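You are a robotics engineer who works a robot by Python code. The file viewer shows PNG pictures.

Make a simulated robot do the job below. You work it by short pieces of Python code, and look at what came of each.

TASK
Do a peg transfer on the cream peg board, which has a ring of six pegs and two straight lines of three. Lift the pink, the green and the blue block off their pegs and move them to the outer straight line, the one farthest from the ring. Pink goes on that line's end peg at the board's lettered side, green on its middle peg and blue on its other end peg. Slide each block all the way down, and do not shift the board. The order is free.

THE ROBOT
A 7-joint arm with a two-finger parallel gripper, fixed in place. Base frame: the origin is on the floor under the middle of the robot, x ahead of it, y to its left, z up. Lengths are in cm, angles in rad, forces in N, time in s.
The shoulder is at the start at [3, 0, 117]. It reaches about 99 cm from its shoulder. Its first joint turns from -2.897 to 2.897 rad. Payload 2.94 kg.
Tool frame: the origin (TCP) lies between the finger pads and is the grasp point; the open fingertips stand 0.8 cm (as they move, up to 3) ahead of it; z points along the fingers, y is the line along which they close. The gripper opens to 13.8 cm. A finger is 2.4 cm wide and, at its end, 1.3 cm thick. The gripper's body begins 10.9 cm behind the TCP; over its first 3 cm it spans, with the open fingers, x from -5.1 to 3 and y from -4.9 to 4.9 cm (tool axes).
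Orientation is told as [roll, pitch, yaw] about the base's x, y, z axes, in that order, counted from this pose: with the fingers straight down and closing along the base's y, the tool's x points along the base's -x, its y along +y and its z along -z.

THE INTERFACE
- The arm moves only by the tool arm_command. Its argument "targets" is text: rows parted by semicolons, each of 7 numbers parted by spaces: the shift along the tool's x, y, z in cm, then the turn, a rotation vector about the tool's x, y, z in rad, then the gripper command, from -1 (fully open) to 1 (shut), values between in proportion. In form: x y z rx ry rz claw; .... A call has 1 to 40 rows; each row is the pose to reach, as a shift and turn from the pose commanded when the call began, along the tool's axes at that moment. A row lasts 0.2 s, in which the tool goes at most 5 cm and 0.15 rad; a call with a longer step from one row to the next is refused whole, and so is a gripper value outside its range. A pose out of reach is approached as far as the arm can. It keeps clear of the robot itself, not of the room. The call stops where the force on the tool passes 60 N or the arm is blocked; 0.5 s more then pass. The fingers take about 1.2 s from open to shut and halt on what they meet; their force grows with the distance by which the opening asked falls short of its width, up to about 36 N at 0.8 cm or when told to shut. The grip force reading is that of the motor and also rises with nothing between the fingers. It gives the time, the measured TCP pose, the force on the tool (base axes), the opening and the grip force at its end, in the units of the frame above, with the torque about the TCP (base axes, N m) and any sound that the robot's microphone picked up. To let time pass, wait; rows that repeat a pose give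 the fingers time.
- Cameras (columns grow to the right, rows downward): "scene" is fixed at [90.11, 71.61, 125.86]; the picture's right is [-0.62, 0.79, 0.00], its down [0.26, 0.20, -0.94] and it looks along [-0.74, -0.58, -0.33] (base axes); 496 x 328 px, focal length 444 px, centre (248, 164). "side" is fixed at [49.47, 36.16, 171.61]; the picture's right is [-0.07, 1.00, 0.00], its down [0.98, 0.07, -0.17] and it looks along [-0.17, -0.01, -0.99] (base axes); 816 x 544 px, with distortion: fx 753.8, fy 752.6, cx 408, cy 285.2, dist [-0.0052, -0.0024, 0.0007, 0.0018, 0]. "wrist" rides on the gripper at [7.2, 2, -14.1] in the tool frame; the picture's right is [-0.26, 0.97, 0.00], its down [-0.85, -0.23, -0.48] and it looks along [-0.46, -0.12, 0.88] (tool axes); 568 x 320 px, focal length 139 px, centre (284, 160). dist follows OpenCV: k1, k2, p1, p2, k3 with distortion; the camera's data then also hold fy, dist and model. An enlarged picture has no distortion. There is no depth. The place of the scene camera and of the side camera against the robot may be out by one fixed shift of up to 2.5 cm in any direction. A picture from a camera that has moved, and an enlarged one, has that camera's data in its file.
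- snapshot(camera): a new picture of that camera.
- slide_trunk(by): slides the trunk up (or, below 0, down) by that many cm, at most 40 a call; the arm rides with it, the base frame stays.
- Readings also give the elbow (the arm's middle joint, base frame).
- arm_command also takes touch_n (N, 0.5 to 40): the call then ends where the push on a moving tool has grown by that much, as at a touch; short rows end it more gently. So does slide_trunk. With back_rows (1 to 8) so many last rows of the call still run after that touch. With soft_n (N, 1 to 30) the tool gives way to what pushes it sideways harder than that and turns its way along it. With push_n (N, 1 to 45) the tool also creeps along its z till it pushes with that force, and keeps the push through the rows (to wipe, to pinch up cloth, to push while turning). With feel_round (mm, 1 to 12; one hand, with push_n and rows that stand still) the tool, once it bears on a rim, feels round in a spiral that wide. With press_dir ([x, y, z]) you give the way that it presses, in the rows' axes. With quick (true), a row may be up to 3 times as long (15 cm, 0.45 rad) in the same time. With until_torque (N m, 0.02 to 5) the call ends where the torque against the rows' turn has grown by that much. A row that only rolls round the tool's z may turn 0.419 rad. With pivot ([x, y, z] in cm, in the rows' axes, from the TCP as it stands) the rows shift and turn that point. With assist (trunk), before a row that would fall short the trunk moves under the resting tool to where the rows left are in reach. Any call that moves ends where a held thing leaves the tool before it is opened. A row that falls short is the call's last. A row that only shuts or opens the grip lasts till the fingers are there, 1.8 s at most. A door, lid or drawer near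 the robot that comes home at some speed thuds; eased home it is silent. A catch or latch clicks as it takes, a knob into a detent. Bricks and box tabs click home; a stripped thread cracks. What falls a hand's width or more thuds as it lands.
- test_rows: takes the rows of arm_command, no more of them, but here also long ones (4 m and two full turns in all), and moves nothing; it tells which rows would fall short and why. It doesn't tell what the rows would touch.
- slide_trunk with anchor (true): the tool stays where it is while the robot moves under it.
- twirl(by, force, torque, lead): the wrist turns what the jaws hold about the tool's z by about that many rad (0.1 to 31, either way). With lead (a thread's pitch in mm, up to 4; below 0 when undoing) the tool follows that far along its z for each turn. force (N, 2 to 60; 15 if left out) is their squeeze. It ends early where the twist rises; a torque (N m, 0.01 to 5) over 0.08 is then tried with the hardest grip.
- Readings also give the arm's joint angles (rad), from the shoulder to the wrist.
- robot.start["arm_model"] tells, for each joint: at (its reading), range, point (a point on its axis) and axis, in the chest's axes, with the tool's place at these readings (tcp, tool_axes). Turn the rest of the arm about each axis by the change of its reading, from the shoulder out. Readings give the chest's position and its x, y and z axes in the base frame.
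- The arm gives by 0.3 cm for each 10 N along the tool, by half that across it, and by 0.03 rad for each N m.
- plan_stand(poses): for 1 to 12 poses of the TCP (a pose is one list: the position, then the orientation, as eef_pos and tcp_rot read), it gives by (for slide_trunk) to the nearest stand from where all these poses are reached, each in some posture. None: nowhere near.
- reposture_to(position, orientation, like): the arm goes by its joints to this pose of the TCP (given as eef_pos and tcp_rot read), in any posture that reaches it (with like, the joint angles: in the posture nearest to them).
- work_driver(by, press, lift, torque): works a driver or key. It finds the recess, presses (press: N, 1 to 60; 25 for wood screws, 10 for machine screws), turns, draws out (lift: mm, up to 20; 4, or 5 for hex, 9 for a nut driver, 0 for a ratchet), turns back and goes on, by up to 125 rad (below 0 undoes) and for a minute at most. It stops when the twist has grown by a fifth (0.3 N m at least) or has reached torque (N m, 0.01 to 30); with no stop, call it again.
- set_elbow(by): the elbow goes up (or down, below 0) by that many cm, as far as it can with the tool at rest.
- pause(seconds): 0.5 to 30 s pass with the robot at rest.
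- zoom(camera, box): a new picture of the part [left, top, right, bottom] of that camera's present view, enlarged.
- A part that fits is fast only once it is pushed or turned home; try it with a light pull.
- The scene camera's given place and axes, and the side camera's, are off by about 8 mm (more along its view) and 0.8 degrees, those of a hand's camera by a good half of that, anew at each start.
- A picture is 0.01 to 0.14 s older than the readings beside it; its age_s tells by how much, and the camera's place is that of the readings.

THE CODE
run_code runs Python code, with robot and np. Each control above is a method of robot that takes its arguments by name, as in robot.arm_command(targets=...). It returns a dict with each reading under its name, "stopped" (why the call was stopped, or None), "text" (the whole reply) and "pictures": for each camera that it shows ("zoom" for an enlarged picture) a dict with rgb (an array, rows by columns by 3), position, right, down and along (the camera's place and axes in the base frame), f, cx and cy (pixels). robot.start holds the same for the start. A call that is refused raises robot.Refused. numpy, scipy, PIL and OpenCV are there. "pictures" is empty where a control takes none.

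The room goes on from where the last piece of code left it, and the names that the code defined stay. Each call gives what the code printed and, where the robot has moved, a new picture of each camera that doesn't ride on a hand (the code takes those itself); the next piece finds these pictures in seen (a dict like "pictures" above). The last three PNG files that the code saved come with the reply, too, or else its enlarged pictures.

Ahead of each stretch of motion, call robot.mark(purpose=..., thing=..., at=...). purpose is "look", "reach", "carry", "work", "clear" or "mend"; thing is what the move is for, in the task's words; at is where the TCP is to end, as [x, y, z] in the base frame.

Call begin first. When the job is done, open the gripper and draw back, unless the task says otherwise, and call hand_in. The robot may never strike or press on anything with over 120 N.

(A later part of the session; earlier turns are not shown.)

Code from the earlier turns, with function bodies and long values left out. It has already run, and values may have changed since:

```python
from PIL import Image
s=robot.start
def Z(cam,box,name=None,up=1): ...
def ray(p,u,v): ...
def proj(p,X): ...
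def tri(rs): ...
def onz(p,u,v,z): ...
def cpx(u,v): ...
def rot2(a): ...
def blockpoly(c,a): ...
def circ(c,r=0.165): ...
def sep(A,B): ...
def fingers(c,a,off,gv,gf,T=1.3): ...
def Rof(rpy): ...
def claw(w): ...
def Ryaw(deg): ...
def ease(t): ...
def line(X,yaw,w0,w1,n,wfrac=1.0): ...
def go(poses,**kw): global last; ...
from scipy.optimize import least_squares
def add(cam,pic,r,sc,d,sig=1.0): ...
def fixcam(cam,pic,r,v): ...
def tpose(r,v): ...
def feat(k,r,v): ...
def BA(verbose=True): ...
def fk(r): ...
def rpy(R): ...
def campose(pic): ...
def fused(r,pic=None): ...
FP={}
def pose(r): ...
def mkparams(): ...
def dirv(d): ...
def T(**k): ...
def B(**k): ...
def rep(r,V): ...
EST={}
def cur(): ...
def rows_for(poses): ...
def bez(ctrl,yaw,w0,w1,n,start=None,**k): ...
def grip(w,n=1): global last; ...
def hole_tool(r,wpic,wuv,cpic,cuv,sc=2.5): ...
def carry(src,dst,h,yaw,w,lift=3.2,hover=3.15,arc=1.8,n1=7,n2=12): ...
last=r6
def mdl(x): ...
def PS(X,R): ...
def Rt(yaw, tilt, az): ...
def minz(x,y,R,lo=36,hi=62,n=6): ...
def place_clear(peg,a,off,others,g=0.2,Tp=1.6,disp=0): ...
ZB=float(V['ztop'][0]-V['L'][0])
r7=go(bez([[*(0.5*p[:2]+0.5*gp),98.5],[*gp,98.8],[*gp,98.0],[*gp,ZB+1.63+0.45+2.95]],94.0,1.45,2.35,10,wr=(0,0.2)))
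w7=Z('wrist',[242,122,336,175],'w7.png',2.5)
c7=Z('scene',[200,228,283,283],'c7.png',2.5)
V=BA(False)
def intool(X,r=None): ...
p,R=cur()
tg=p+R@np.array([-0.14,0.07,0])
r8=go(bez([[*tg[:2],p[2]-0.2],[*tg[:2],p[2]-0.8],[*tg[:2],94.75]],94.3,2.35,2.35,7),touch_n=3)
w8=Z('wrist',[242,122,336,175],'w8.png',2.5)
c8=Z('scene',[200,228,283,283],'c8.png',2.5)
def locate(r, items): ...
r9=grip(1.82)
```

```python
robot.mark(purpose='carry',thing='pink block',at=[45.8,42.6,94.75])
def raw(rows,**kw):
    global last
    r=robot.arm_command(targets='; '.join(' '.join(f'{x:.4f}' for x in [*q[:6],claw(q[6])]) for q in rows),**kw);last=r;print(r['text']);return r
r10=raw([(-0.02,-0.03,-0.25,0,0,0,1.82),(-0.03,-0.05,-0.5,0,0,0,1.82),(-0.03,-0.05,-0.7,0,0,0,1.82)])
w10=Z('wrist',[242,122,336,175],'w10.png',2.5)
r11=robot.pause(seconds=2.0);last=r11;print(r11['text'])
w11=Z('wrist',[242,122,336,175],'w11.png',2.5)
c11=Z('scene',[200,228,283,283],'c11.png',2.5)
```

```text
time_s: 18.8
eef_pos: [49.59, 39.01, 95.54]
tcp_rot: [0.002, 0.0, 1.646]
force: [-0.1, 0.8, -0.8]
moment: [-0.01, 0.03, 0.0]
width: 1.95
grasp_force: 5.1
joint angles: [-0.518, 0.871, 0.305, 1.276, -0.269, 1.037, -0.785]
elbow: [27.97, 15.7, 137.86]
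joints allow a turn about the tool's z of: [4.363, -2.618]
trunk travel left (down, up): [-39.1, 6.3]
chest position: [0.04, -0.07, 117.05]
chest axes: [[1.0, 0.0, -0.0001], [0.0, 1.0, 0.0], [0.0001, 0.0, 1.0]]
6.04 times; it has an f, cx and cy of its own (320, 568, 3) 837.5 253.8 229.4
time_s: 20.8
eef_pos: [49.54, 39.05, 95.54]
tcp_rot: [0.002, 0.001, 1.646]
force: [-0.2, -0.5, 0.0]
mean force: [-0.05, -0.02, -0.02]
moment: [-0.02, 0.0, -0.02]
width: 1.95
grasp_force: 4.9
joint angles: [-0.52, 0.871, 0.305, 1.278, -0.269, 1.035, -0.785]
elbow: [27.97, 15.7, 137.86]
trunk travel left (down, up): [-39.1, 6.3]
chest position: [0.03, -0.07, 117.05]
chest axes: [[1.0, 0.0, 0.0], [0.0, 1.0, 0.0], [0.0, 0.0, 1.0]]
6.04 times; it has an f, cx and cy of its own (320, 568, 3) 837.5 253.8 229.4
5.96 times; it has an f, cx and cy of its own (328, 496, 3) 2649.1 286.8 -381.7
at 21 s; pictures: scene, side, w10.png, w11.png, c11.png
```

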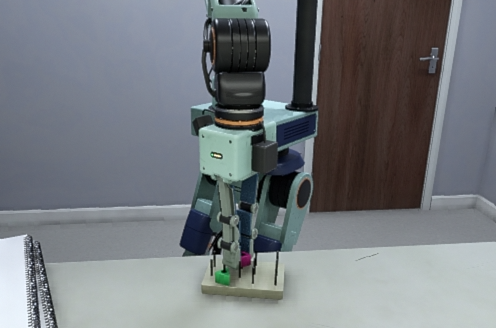

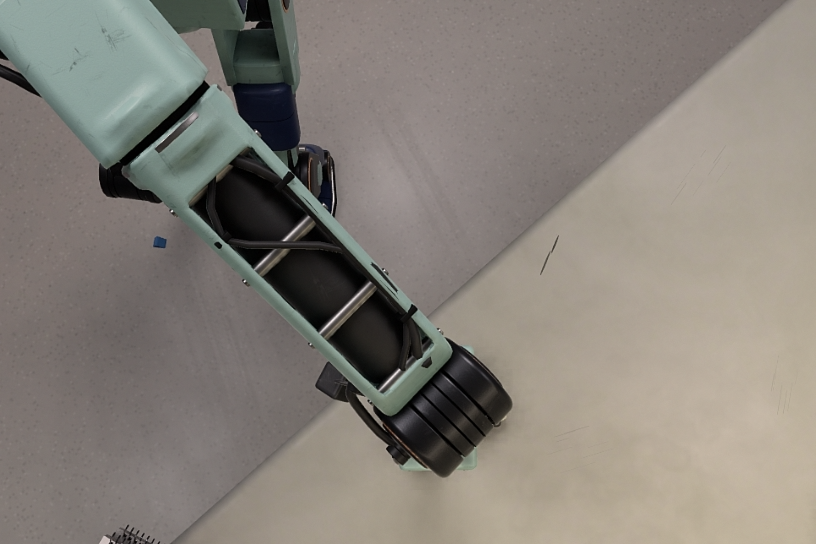

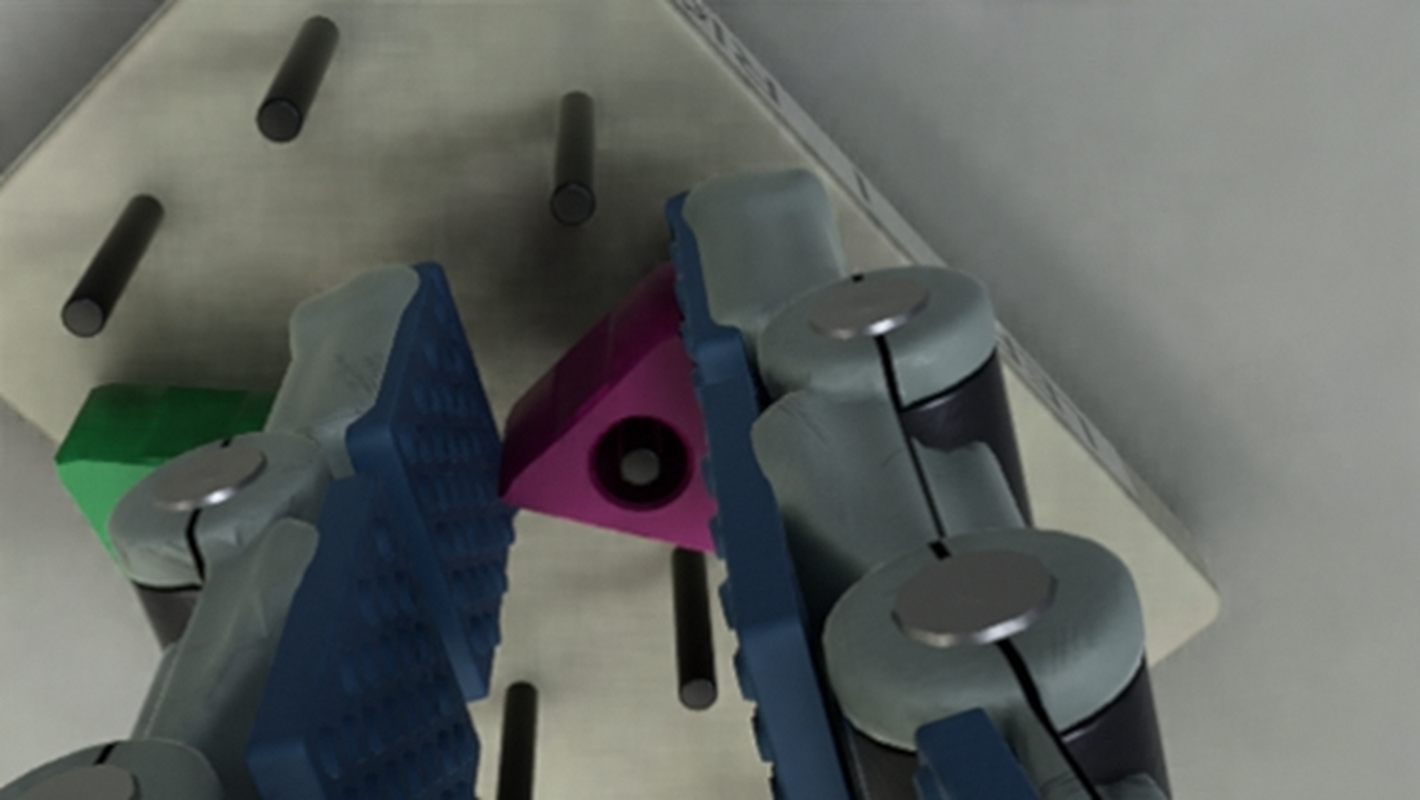

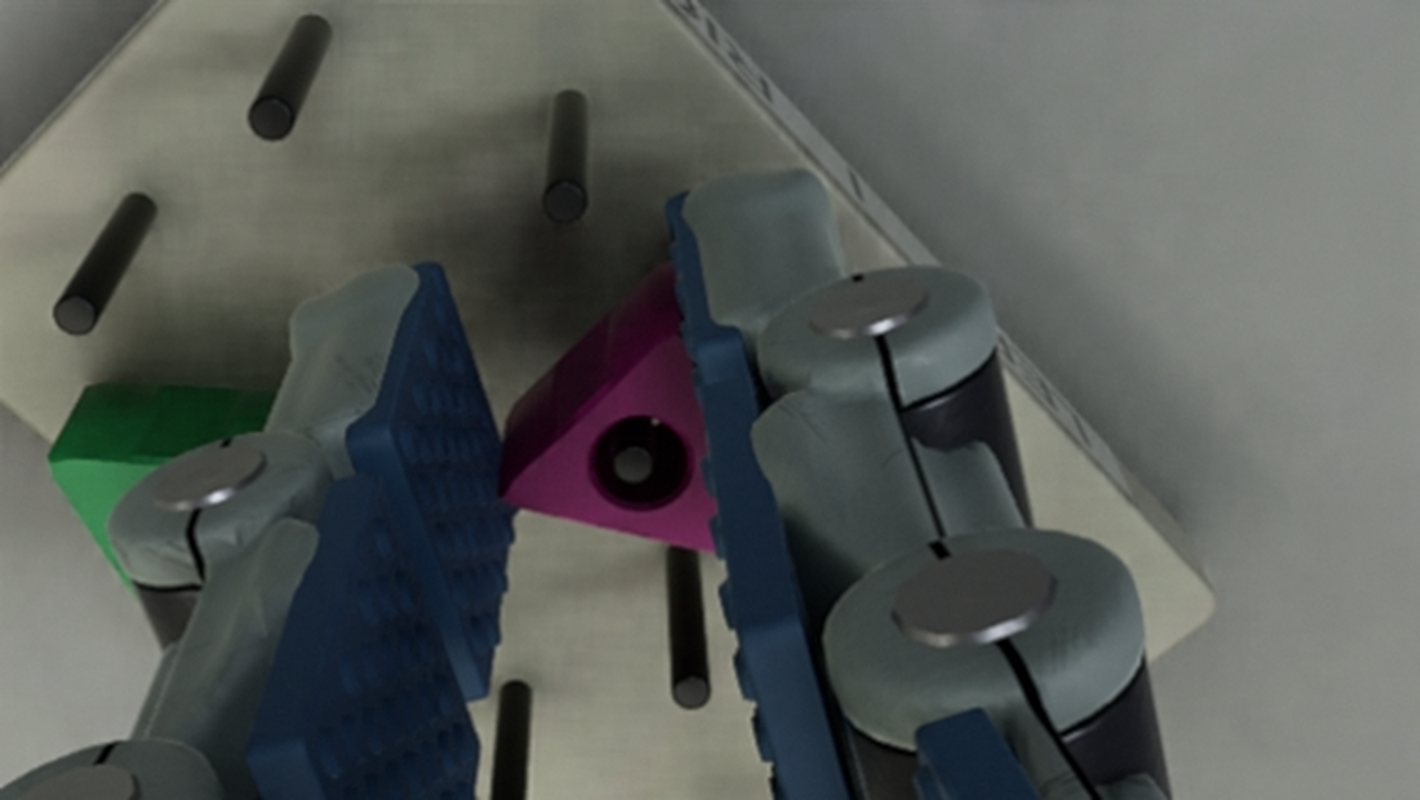

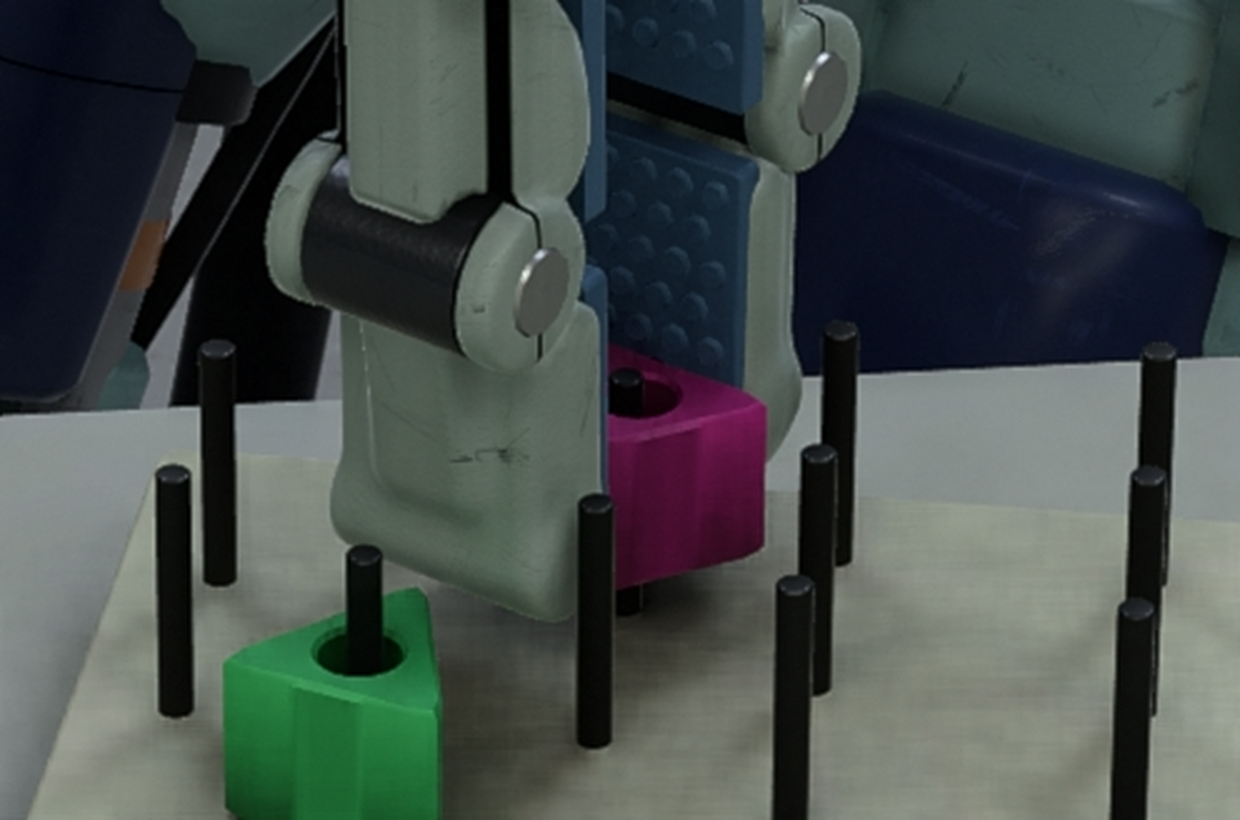

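```python
FP[r11['time_s']]=fused(r11,w11)
locate(r11,[('wrist',w11,T(R1=(272,118),R2=(565,201),R6=(75,314),R3=(632,465),A2=(691,692))),('scene',c11,{('kd',-1,-1):(541,292),('kd',-1,1):(822,93)})])
hp=hole_tool(r11,w11,(641,463),c11,(638,396))
path=carry(V['R3'],V['B1'],hp,82,1.82,lift=2.4,hover=2.3,arc=0.9,n1=6,n2=9)
for X,R,w in path: print(X,round(np.degrees(rpy(R)[2]),1))
r12=go(path+[path[-1]])
w12=Z('wrist',[232,110,326,163],'w12.png',2.5)
FP[r12['time_s']]=fused(r12,w12)
c12=Z('scene',[226,218,309,273],'c12.png',2.5)
```

```text
rms 0.534282407272153 dp [0.0184 0.0084 0.0674]
read [49.54, 39.05, 95.54] [0.002, 0.001, 1.646] fk [49.5359 39.0076 95.4283] [0.0029 0.0007 1.6453]
est [49.5563 39.0372 95.5516] [0.002  0.0006 1.6456] 94.28624737390085 tipmid [49.5505 39.0351 92.6216]
hole [49.2325 39.6153 93.829 ] [0.001 0.001] tool [-0.6016  0.2762  1.7229]
[49.573  38.9991 95.7149] 94.3
[49.5896 38.961  96.0135] 94.3
[49.6063 38.923  96.4001] 94.3
[49.6063 38.923  96.858 ] 94.3
[49.6063 38.923  97.3773] 94.3
[49.6063 38.923  97.9516] 94.3
[49.5087 39.0159 98.1828] 93.9
[49.1355 39.3715 98.4029] 92.7
[48.4707 40.0048 98.5459] 91.1
[47.6371 40.7991 98.5742] 89.2
[46.8335 41.5647 98.4845] 87.1
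[46.2375 42.1325 98.3065] 85.2
[45.9207 42.4343 98.0959] 83.6
[45.8239 42.5266 97.9217] 82.4
[45.816  42.5341 97.8516] 82.0
time_s: 24.1
eef_pos: [45.72, 42.7, 97.68]
tcp_rot: [-0.003, 0.002, 1.428]
force: [-0.9, 0.0, 0.1]
moment: [0.01, 0.01, 0.0]
width: 1.95
grasp_force: 4.4
joint angles: [-0.627, 0.824, 0.269, 1.288, -0.227, 1.059, -0.506]
elbow: [25.83, 17.37, 139.15]
joints allow a turn about the tool's z of: [4.189, -2.793]
trunk travel left (down, up): [-39.1, 6.3]
chest position: [0.03, -0.07, 117.05]
chest axes: [[1.0, 0.0, 0.0], [0.0, 1.0, 0.0], [0.0, 0.0, 1.0]]
6.04 times; it has an f, cx and cy of its own (320, 568, 3) 837.5 314.2 301.9
5.96 times; it has an f, cx and cy of its own (328, 496, 3) 2649.1 131.7 -322.0
at 24 s; pictures: scene, side, w12.png, c12.png
```

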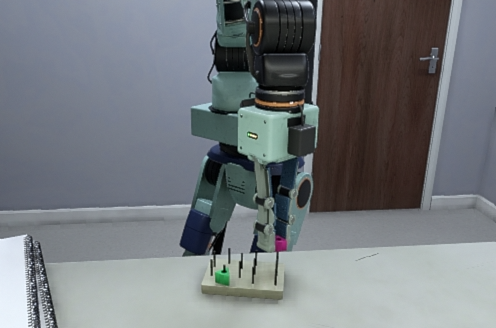

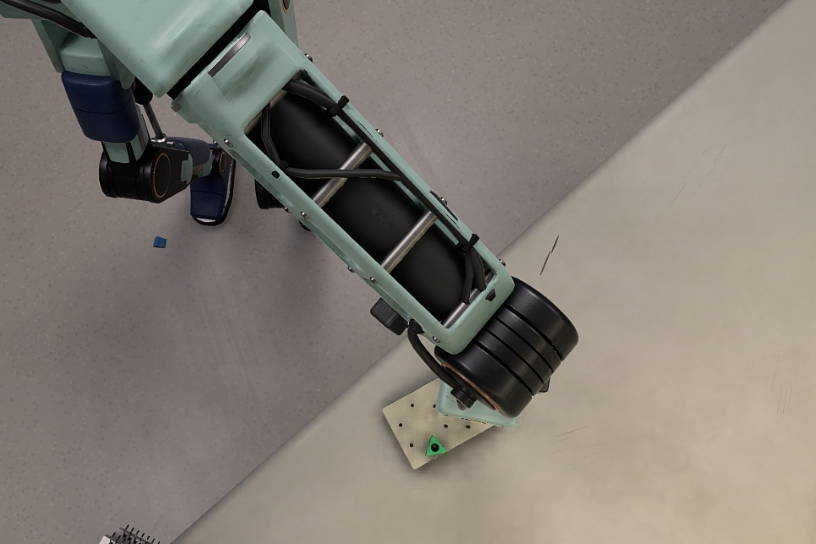

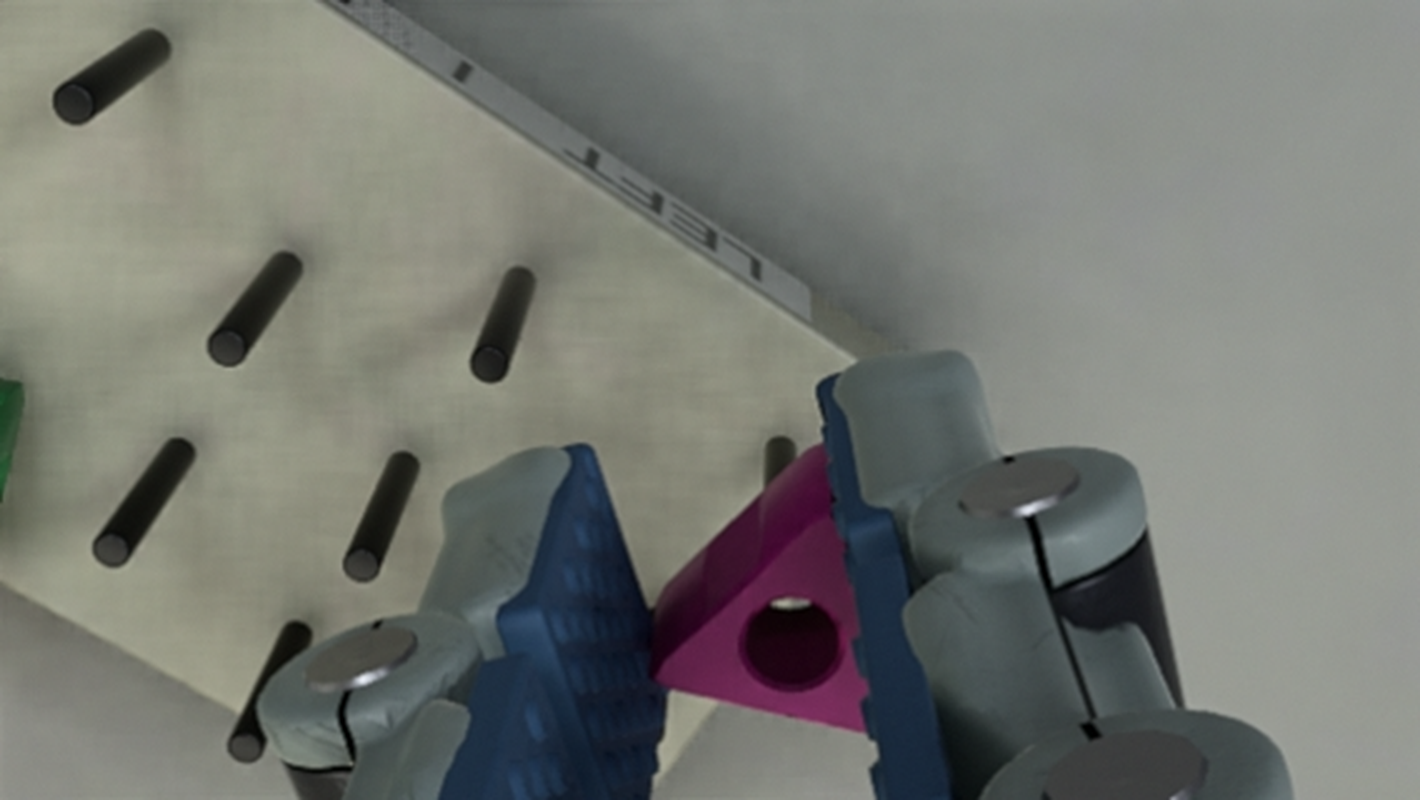

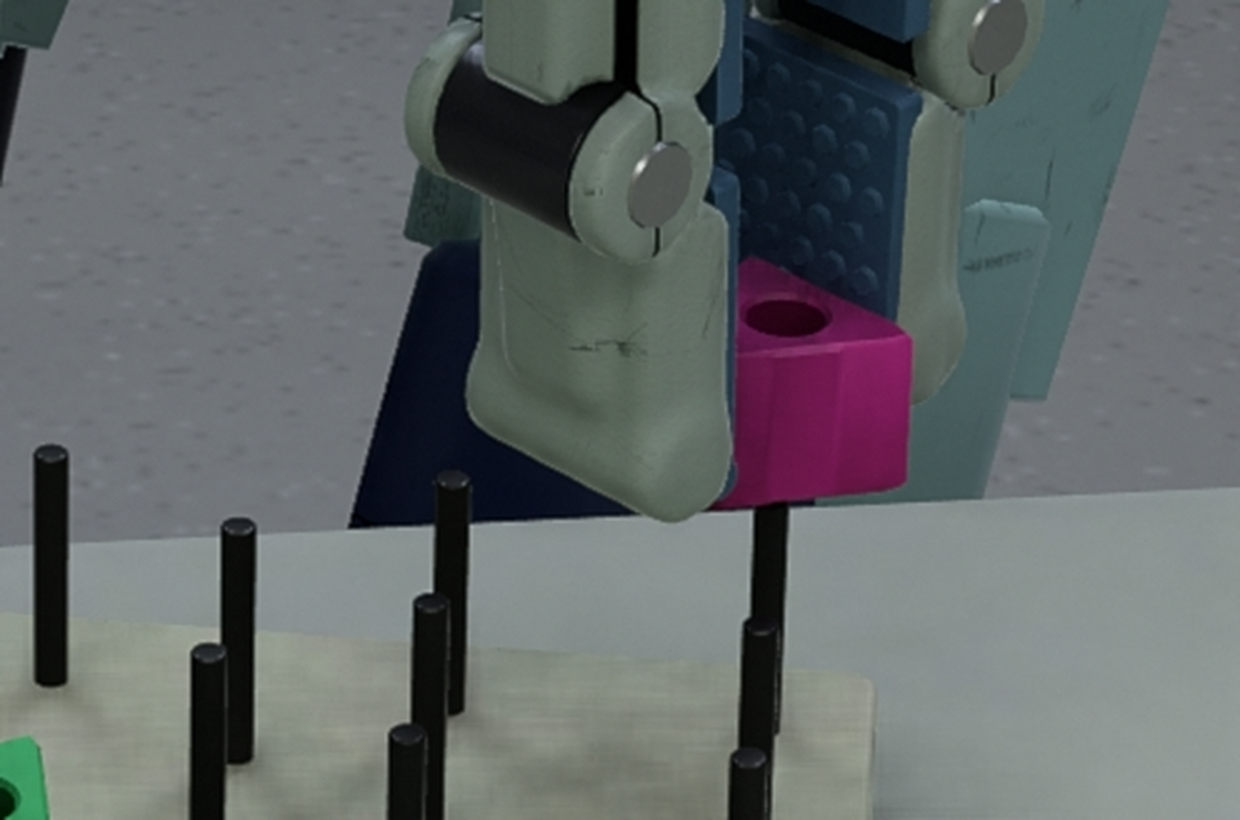

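```python
locate(r12,[('wrist',w12,T(R2=(74,104),R3=(228,347),A1=(489,363),R4=(112,549),A2=(361,564),A3=(246,746))),('wrist',w12,B(B1=(780,451))),('scene',c12,{('kd',-1,-1):(660,185),('kd',-1,1):(997,36)})])
hp2=hole_tool(r12,w12,(792,644),c12,(786,318))
p,R=cur();hb_=p+R@(hp2+[0,0,1.6]);err=V['B1']-hb_[:2];print('bottom',hb_,'err',err)
assert np.linalg.norm(err)<0.3
tg=p[:2]+err
r13=go(bez([[*tg,p[2]],[*tg,p[2]-0.3],[*tg,p[2]-1.9]],82,1.82,1.82,6),touch_n=3)
w13=Z('wrist',[232,110,326,163],'w13.png',2.5)
FP[r13['time_s']]=fused(r13,w13)
c13=Z('scene',[226,222,309,277],'c13.png',2.5)
```

```text
rms 0.36762122499559785 dp [ 0.0382 -0.0801  0.0779]
read [45.72, 42.7, 97.68] [-0.003, 0.002, 1.428] fk [45.7158 42.649  97.6505] [-0.001   0.0007  1.4306]
est [45.7561 42.5944 97.7432] [-0.0021  0.0015  1.4288] 81.86590268068953 tipmid [45.7617 42.5891 94.8132]
hole [45.576  43.2284 96.0007] [0.005 0.005] tool [-0.6048  0.2717  1.741 ]
bottom [45.5791 43.2255 94.4007] err [ 0.0472 -0.0572]
time_s: 25.8
eef_pos: [45.92, 42.45, 95.89]
tcp_rot: [-0.002, 0.002, 1.428]
force: [-0.2, 0.4, -0.1]
moment: [0.02, 0.0, -0.04]
width: 1.95
grasp_force: 4.8
joint angles: [-0.623, 0.846, 0.264, 1.3, -0.232, 1.025, -0.508]
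elbow: [26.11, 17.84, 138.26]
joints allow a turn about the tool's z of: [4.189, -2.793]
trunk travel left (down, up): [-39.1, 6.3]
chest position: [0.03, -0.07, 117.05]
chest axes: [[1.0, 0.0, 0.0], [0.0, 1.0, 0.0], [0.0, 0.0, 1.0]]
6.04 times; it has an f, cx and cy of its own (320, 568, 3) 837.5 314.2 301.9
5.96 times; it has an f, cx and cy of its own (328, 496, 3) 2649.1 131.7 -345.9
at 26 s; pictures: scene, side, w13.png, c13.png
```

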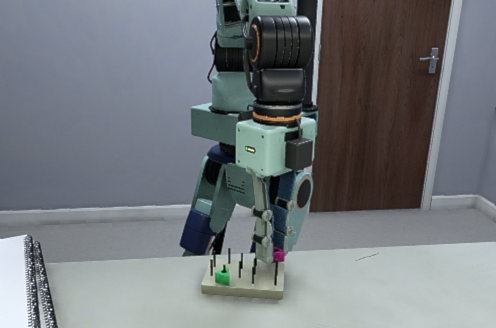

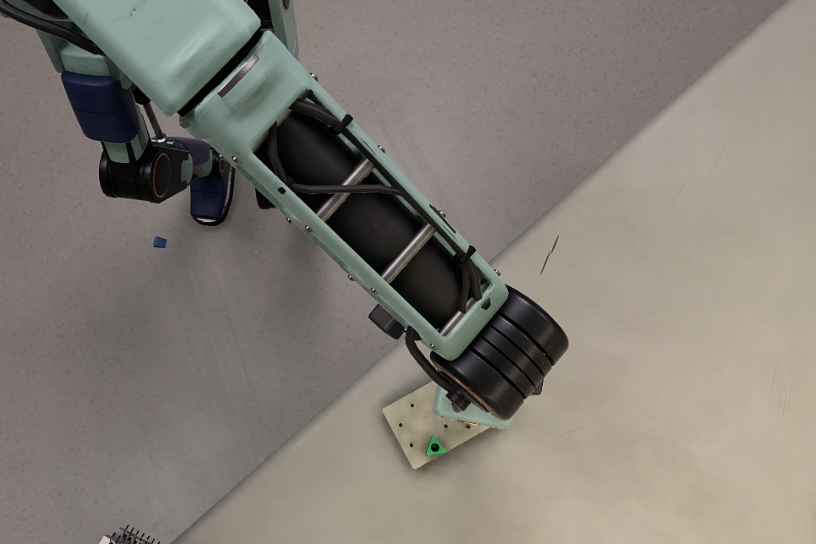

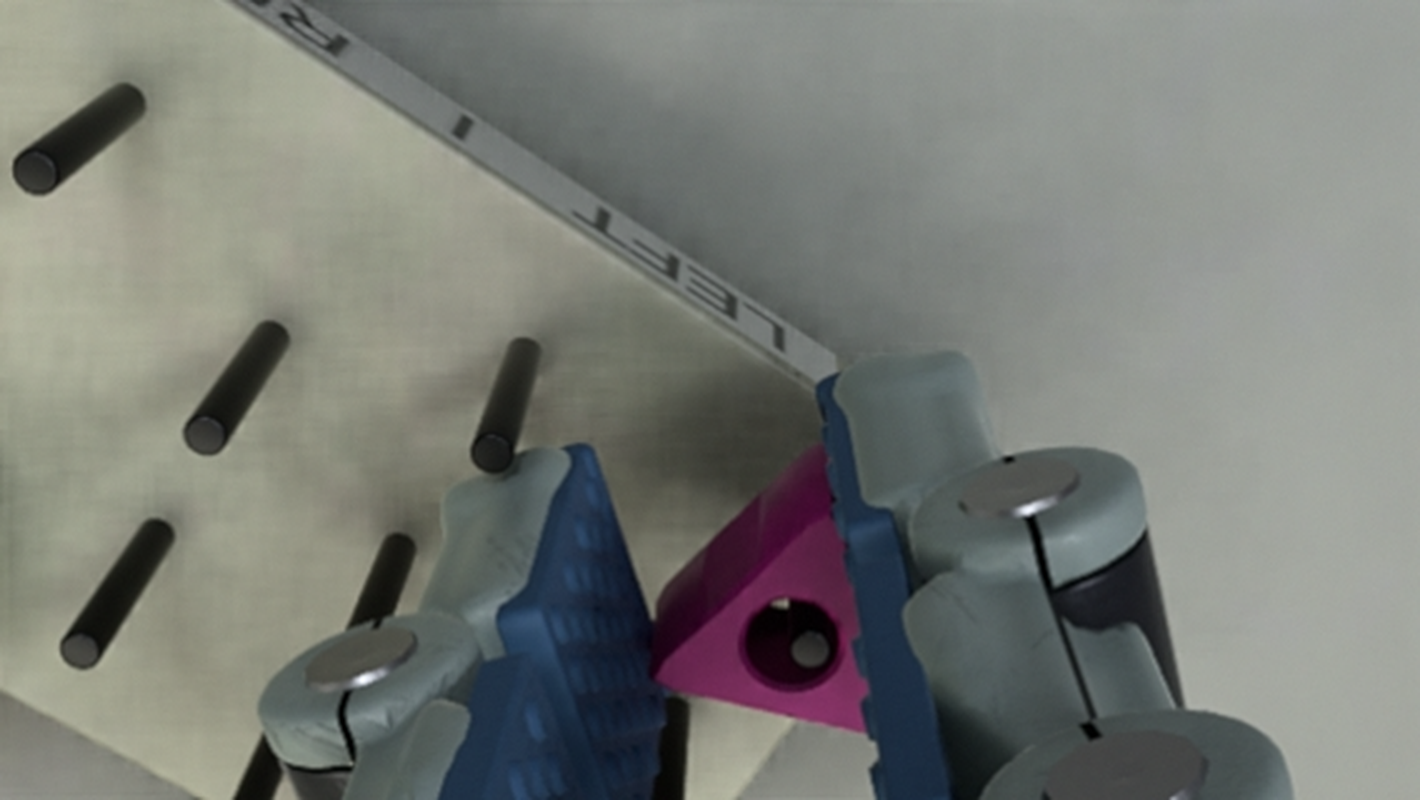

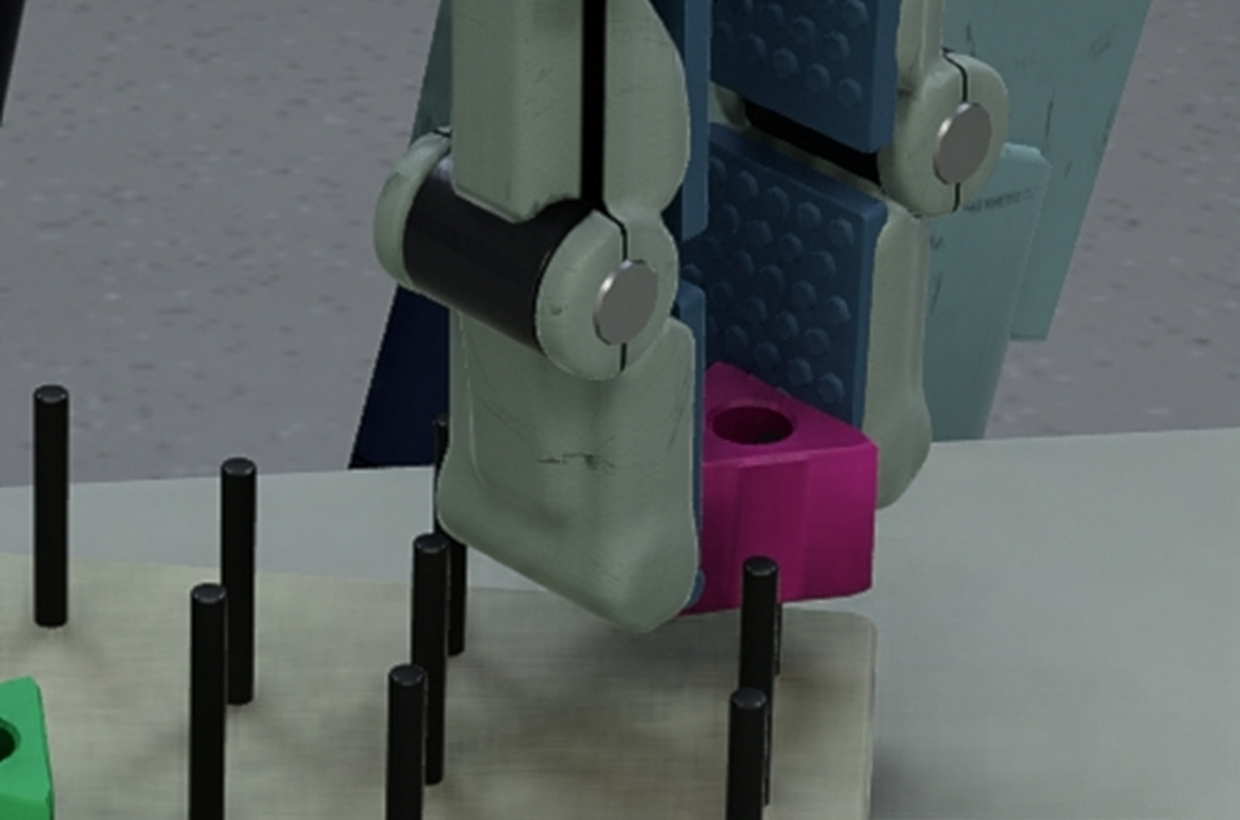

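```python
locate(r13,[('wrist',w13,T(R2=(36,172),R3=(204,436),A1=(493,453),R4=(80,650))),('scene',c13,{('kd',-1,-1):(626,303),('kd',-1,1):(962,143)})])
p,R=cur();hb_=p+R@(hp2+[0,0,1.6]);err=V['B1']-0.05*dirv(32)-hb_[:2];print('bottom',hb_,'err',err,hb_[2]-ZB)
tg=p[:2]+0.6*err
r14=go(bez([[*tg,p[2]-0.4],[*tg,p[2]-(hb_[2]-ZB)-0.03]],82,1.82,1.82,6),touch_n=2.5)
w14=Z('wrist',[232,110,326,163],'w14.png',2.5)
FP[r14['time_s']]=fused(r14,w14)
c14=Z('scene',[226,232,309,287],'c14.png',2.5)
```

```text
rms 0.5054825814588416 dp [-0.037  -0.0344  0.0104]
read [45.92, 42.45, 95.89] [-0.002, 0.002, 1.428] fk [45.9623 42.3695 95.9295] [-0.0011  0.0005  1.4301]
est [45.9042 42.3753 95.9202] [-0.0011  0.0008  1.4292] 81.88750907056868 tipmid [45.907  42.3726 92.9902]
bottom [45.7238 43.0092 92.5784] err [-0.1399  0.1326] 1.0675326465167672
time_s: 27.4
eef_pos: [45.9, 42.55, 94.76]
tcp_rot: [-0.003, 0.002, 1.43]
force: [0.3, -0.2, 0.8]
moment: [0.03, -0.01, 0.0]
width: 1.95
grasp_force: 5.5
joint angles: [-0.628, 0.862, 0.26, 1.306, -0.236, 1.005, -0.503]
elbow: [26.42, 18.14, 137.63]
joints allow a turn about the tool's z of: [4.189, -2.793]
trunk travel left (down, up): [-39.1, 6.3]
chest position: [0.02, -0.09, 117.05]
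chest axes: [[1.0, 0.0, 0.0001], [0.0, 1.0, 0.0002], [-0.0001, -0.0002, 1.0]]
6.04 times; it has an f, cx and cy of its own (320, 568, 3) 837.5 314.2 301.9
5.96 times; it has an f, cx and cy of its own (328, 496, 3) 2649.1 131.7 -405.5
at 27 s; pictures: scene, side, w14.png, c14.png
```

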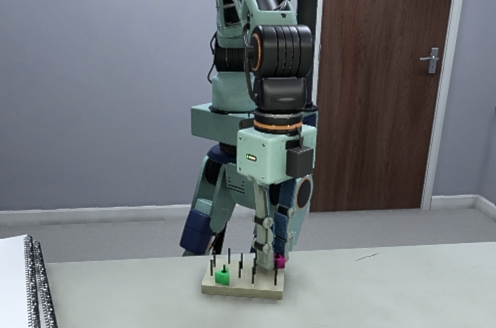

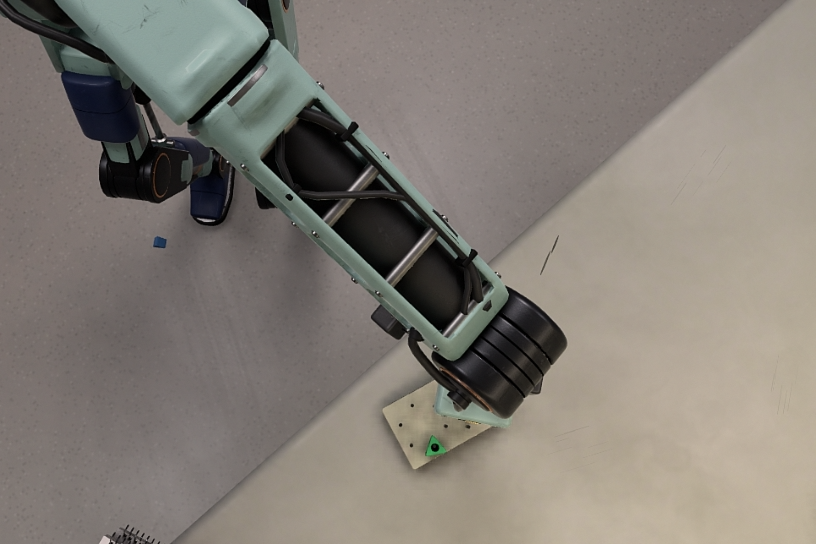

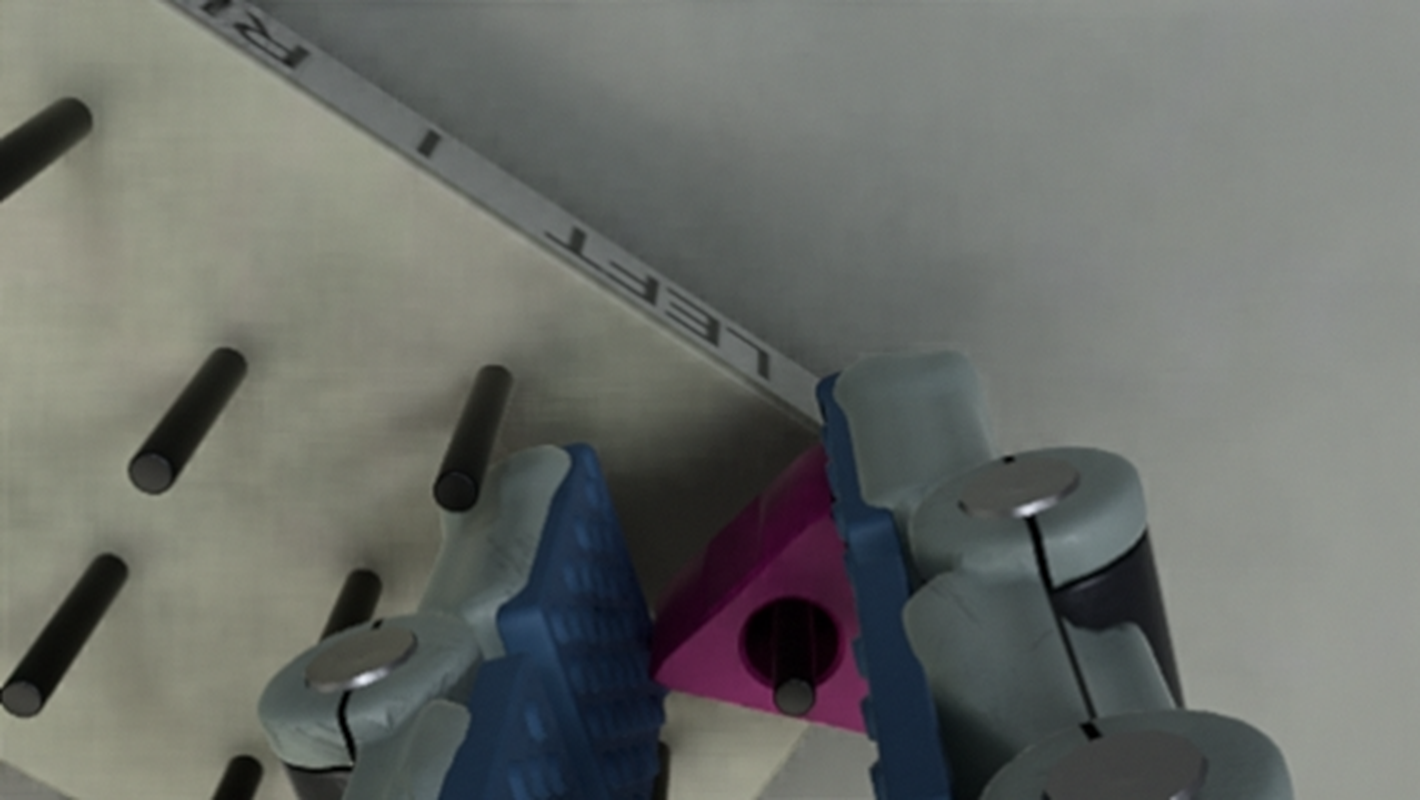

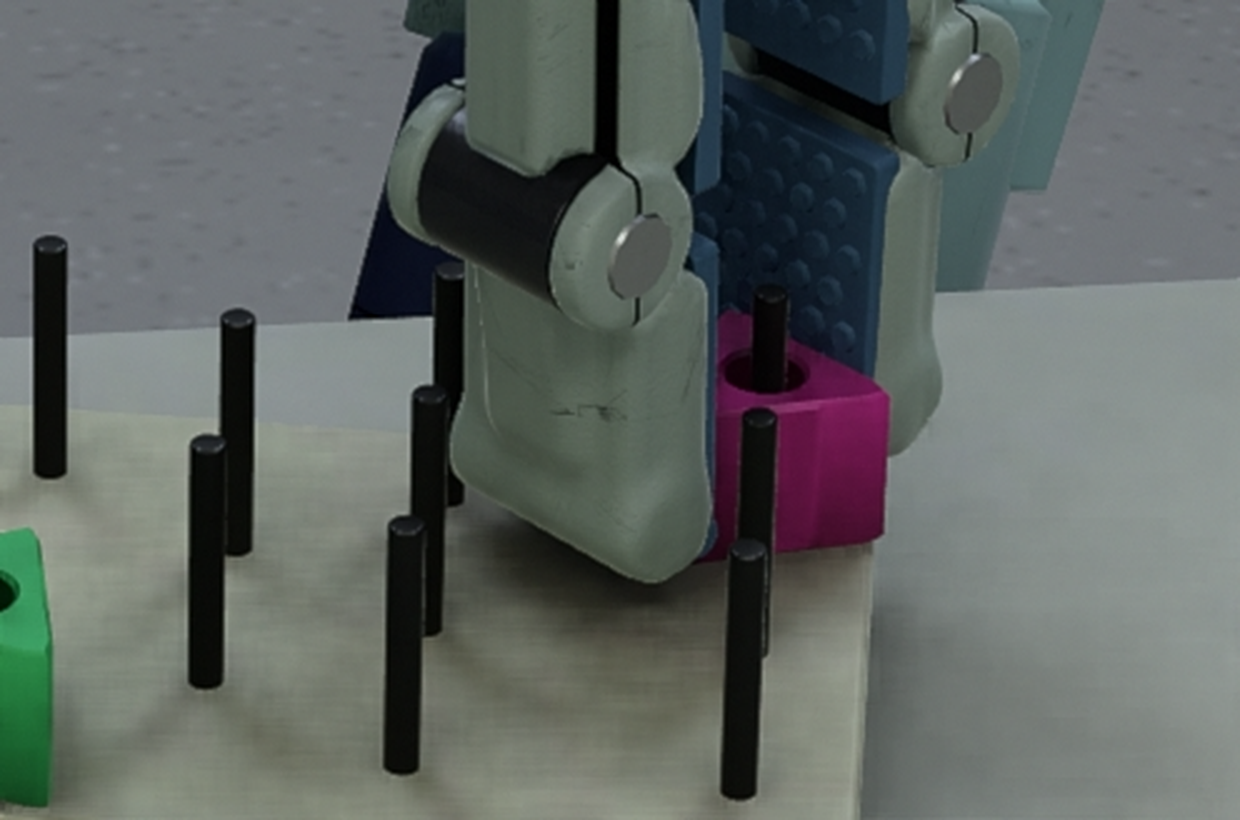

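```python
locate(r14,[('wrist',w14,T(R3=(151,473),A1=(455,491),R4=(21,698),B1=(794,697))),('scene',c14,{('kd',-1,-1):(640,257),('kd',-1,1):(973,94)})])
print('A1',intool([*V['A1'],93.6]),'B2',intool([*V['B2'],93.6]),'A2',intool([*V['A2'],93.6]))
hole_tool(r14,w14,(791,644),c14,(765,372))
zb2=Z('side',[352,378,488,468],None)
Image.fromarray(zb2['rgb'][60:520,190:620]).resize((1290,1380),Image.LANCZOS).save('c_side2.png')
```

```text
rms 0.43756012654131843 dp [-0.0481  0.0295  0.081 ]
read [45.9, 42.55, 94.76] [-0.003, 0.002, 1.43] fk [45.8071 42.4202 94.776 ] [-0.001   0.0025  1.4308]
est [45.8055 42.5146 94.849 ] [-0.0019  0.0019  1.4299] 81.92710925894328 tipmid [45.81   42.5083 91.919 ]
A1 [ 1.7366 -1.7257  1.2555] B2 [-2.1081 -1.4817  1.2477] A2 [ 0.2538 -3.477   1.2559]
hole [45.6259 43.1359 93.1305] [0.002 0.002] tool [-0.5932  0.2682  1.7169]
6.00 times; it has an f, cx and cy of its own (542, 816, 3) 4523.1 336.5 -557.1
at 27 s; pictures: c_side2.png
```

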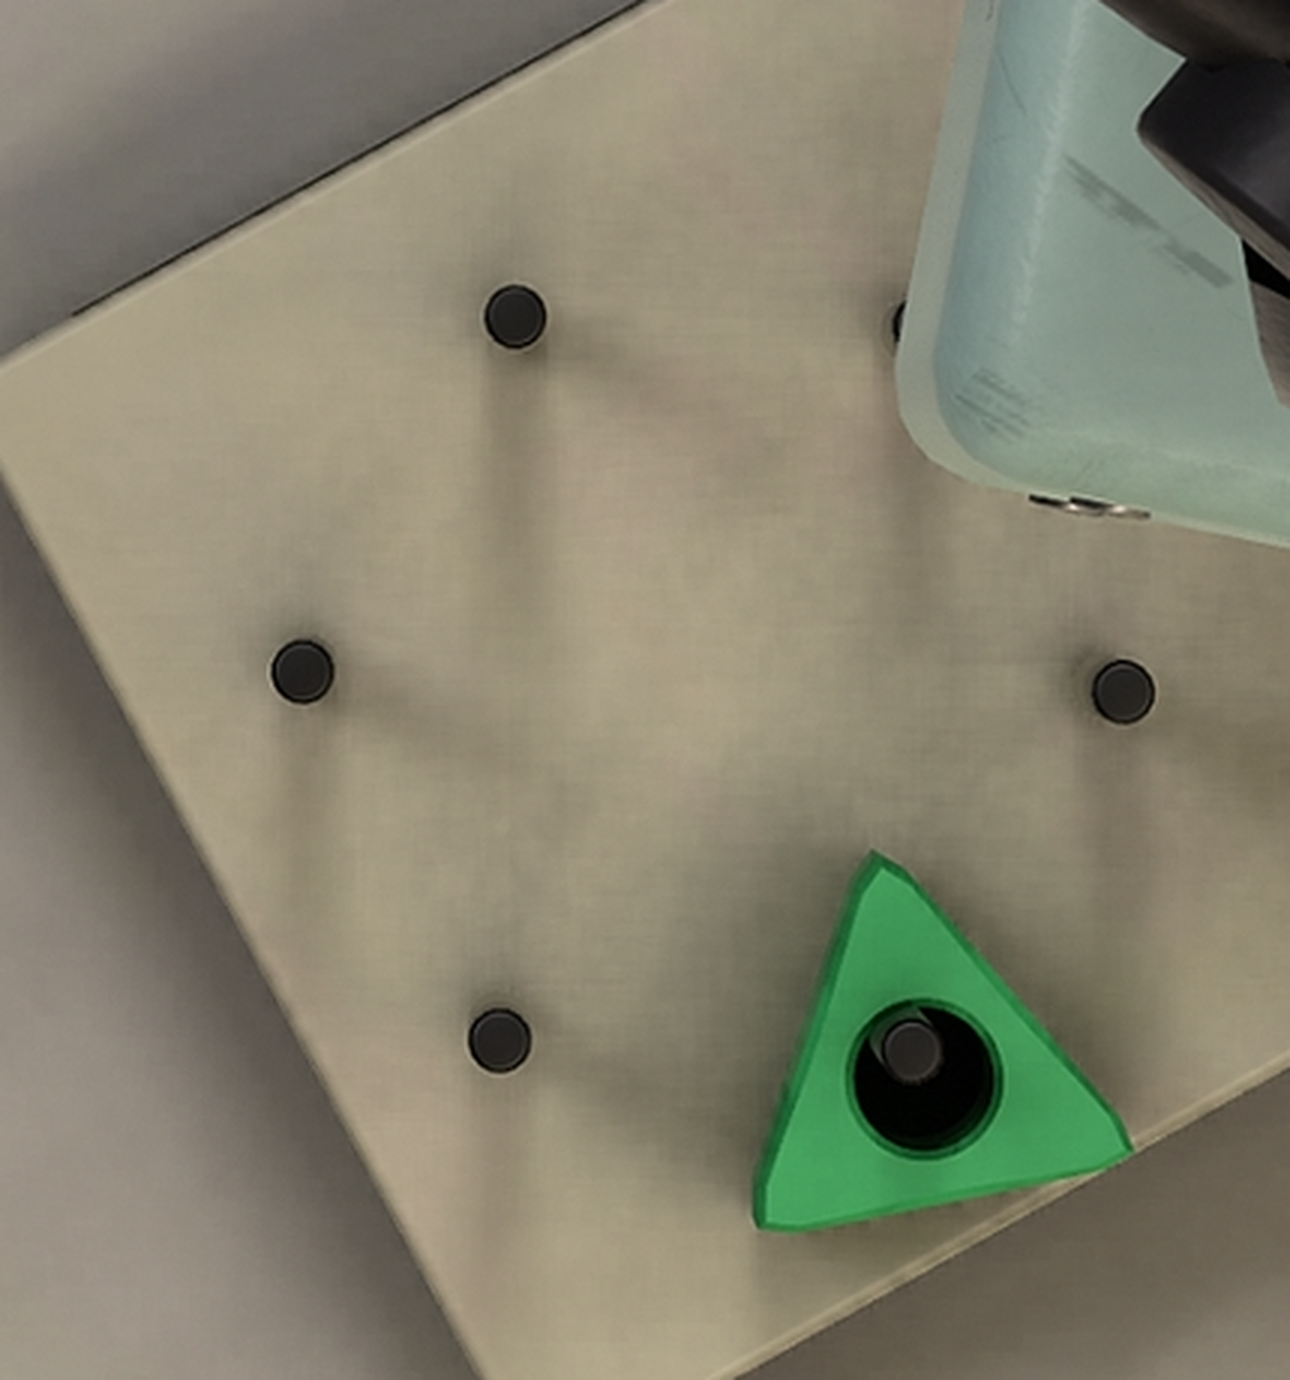

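```python
q=fixcam('side',zb2,s,V)
W=np.array([onz(q,*cpx(*u),ZB+1.6)[:2] for u in [(873,849),(1134,1150),(755,1228)]]);cg=W.mean(0)
a=np.arctan2(*(W-cg).T[::-1]);ag=np.degrees(np.angle(np.exp(3j*a).mean())/3)+240;print(cg,ag,cg-V['R5'])
gg=V['R5']+0.2*dirv(ag)+0.15*dirv(ag+90)
e14=cur();p,R=e14
robot.mark(purpose='clear',thing='pink block',at=[float(p[0]),float(p[1]),97.6])
r15=grip(2.5);EST[r15['time_s']]=e14
up=[(p+[0,0,2.75*(i/5)**1.5],R,2.5) for i in range(1,6)]
a0=up[-1][0]
path=up+bez([a0+[0,0,1.5],[*gg,99.3],[*gg,97.35]],ag-90,2.5,2.8,9,start=(a0,R),wr=(0.1,0.2))
robot.mark(purpose='reach',thing='green block',at=[float(gg[0]),float(gg[1]),94.8])
r16=go(path+[path[-1]])
w16=Z('wrist',[232,105,326,158],'w16.png',2.5)
FP[r16['time_s']]=fused(r16,w16)
c16=Z('scene',[200,228,283,283],'c16.png',2.5)
```

```text
[53.4428 39.7445] 195.0426005508091 [0.191  0.0878]
time_s: 27.9
eef_pos: [45.91, 42.54, 94.75]
tcp_rot: [-0.003, 0.002, 1.43]
force: [-0.1, -1.3, -0.9]
mean force: [-0.24, 0.39, 0.32]
moment: [0.02, 0.0, 0.01]
width: 2.55
grasp_force: 0.1
joint angles: [-0.627, 0.862, 0.262, 1.306, -0.236, 1.005, -0.503]
elbow: [26.36, 17.96, 137.97]
joints allow a turn about the tool's z of: [4.189, -2.793]
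trunk travel left (down, up): [-39.1, 6.3]
chest position: [0.03, -0.07, 117.05]
chest axes: [[1.0, 0.0, 0.0], [0.0, 1.0, 0.0], [0.0, 0.0, 1.0]]
time_s: 31.1
eef_pos: [53.12, 39.47, 97.22]
tcp_rot: [0.0, -0.002, 1.839]
force: [0.1, 0.3, -0.3]
moment: [0.05, 0.01, -0.01]
width: 2.84
grasp_force: 0.0
joint angles: [-0.49, 0.946, 0.347, 1.087, -0.304, 1.155, -1.014]
elbow: [29.95, 15.56, 135.89]
joints allow a turn about the tool's z of: [4.538, -2.269]
trunk travel left (down, up): [-39.1, 6.3]
chest position: [0.02, -0.08, 117.05]
chest axes: [[1.0, 0.0, 0.0001], [0.0, 1.0, 0.0001], [-0.0001, -0.0001, 1.0]]
6.04 times; it has an f, cx and cy of its own (320, 568, 3) 837.5 314.2 332.1
5.96 times; it has an f, cx and cy of its own (328, 496, 3) 2649.1 286.8 -381.7
at 31 s; pictures: scene, side, w16.png, c16.png
```

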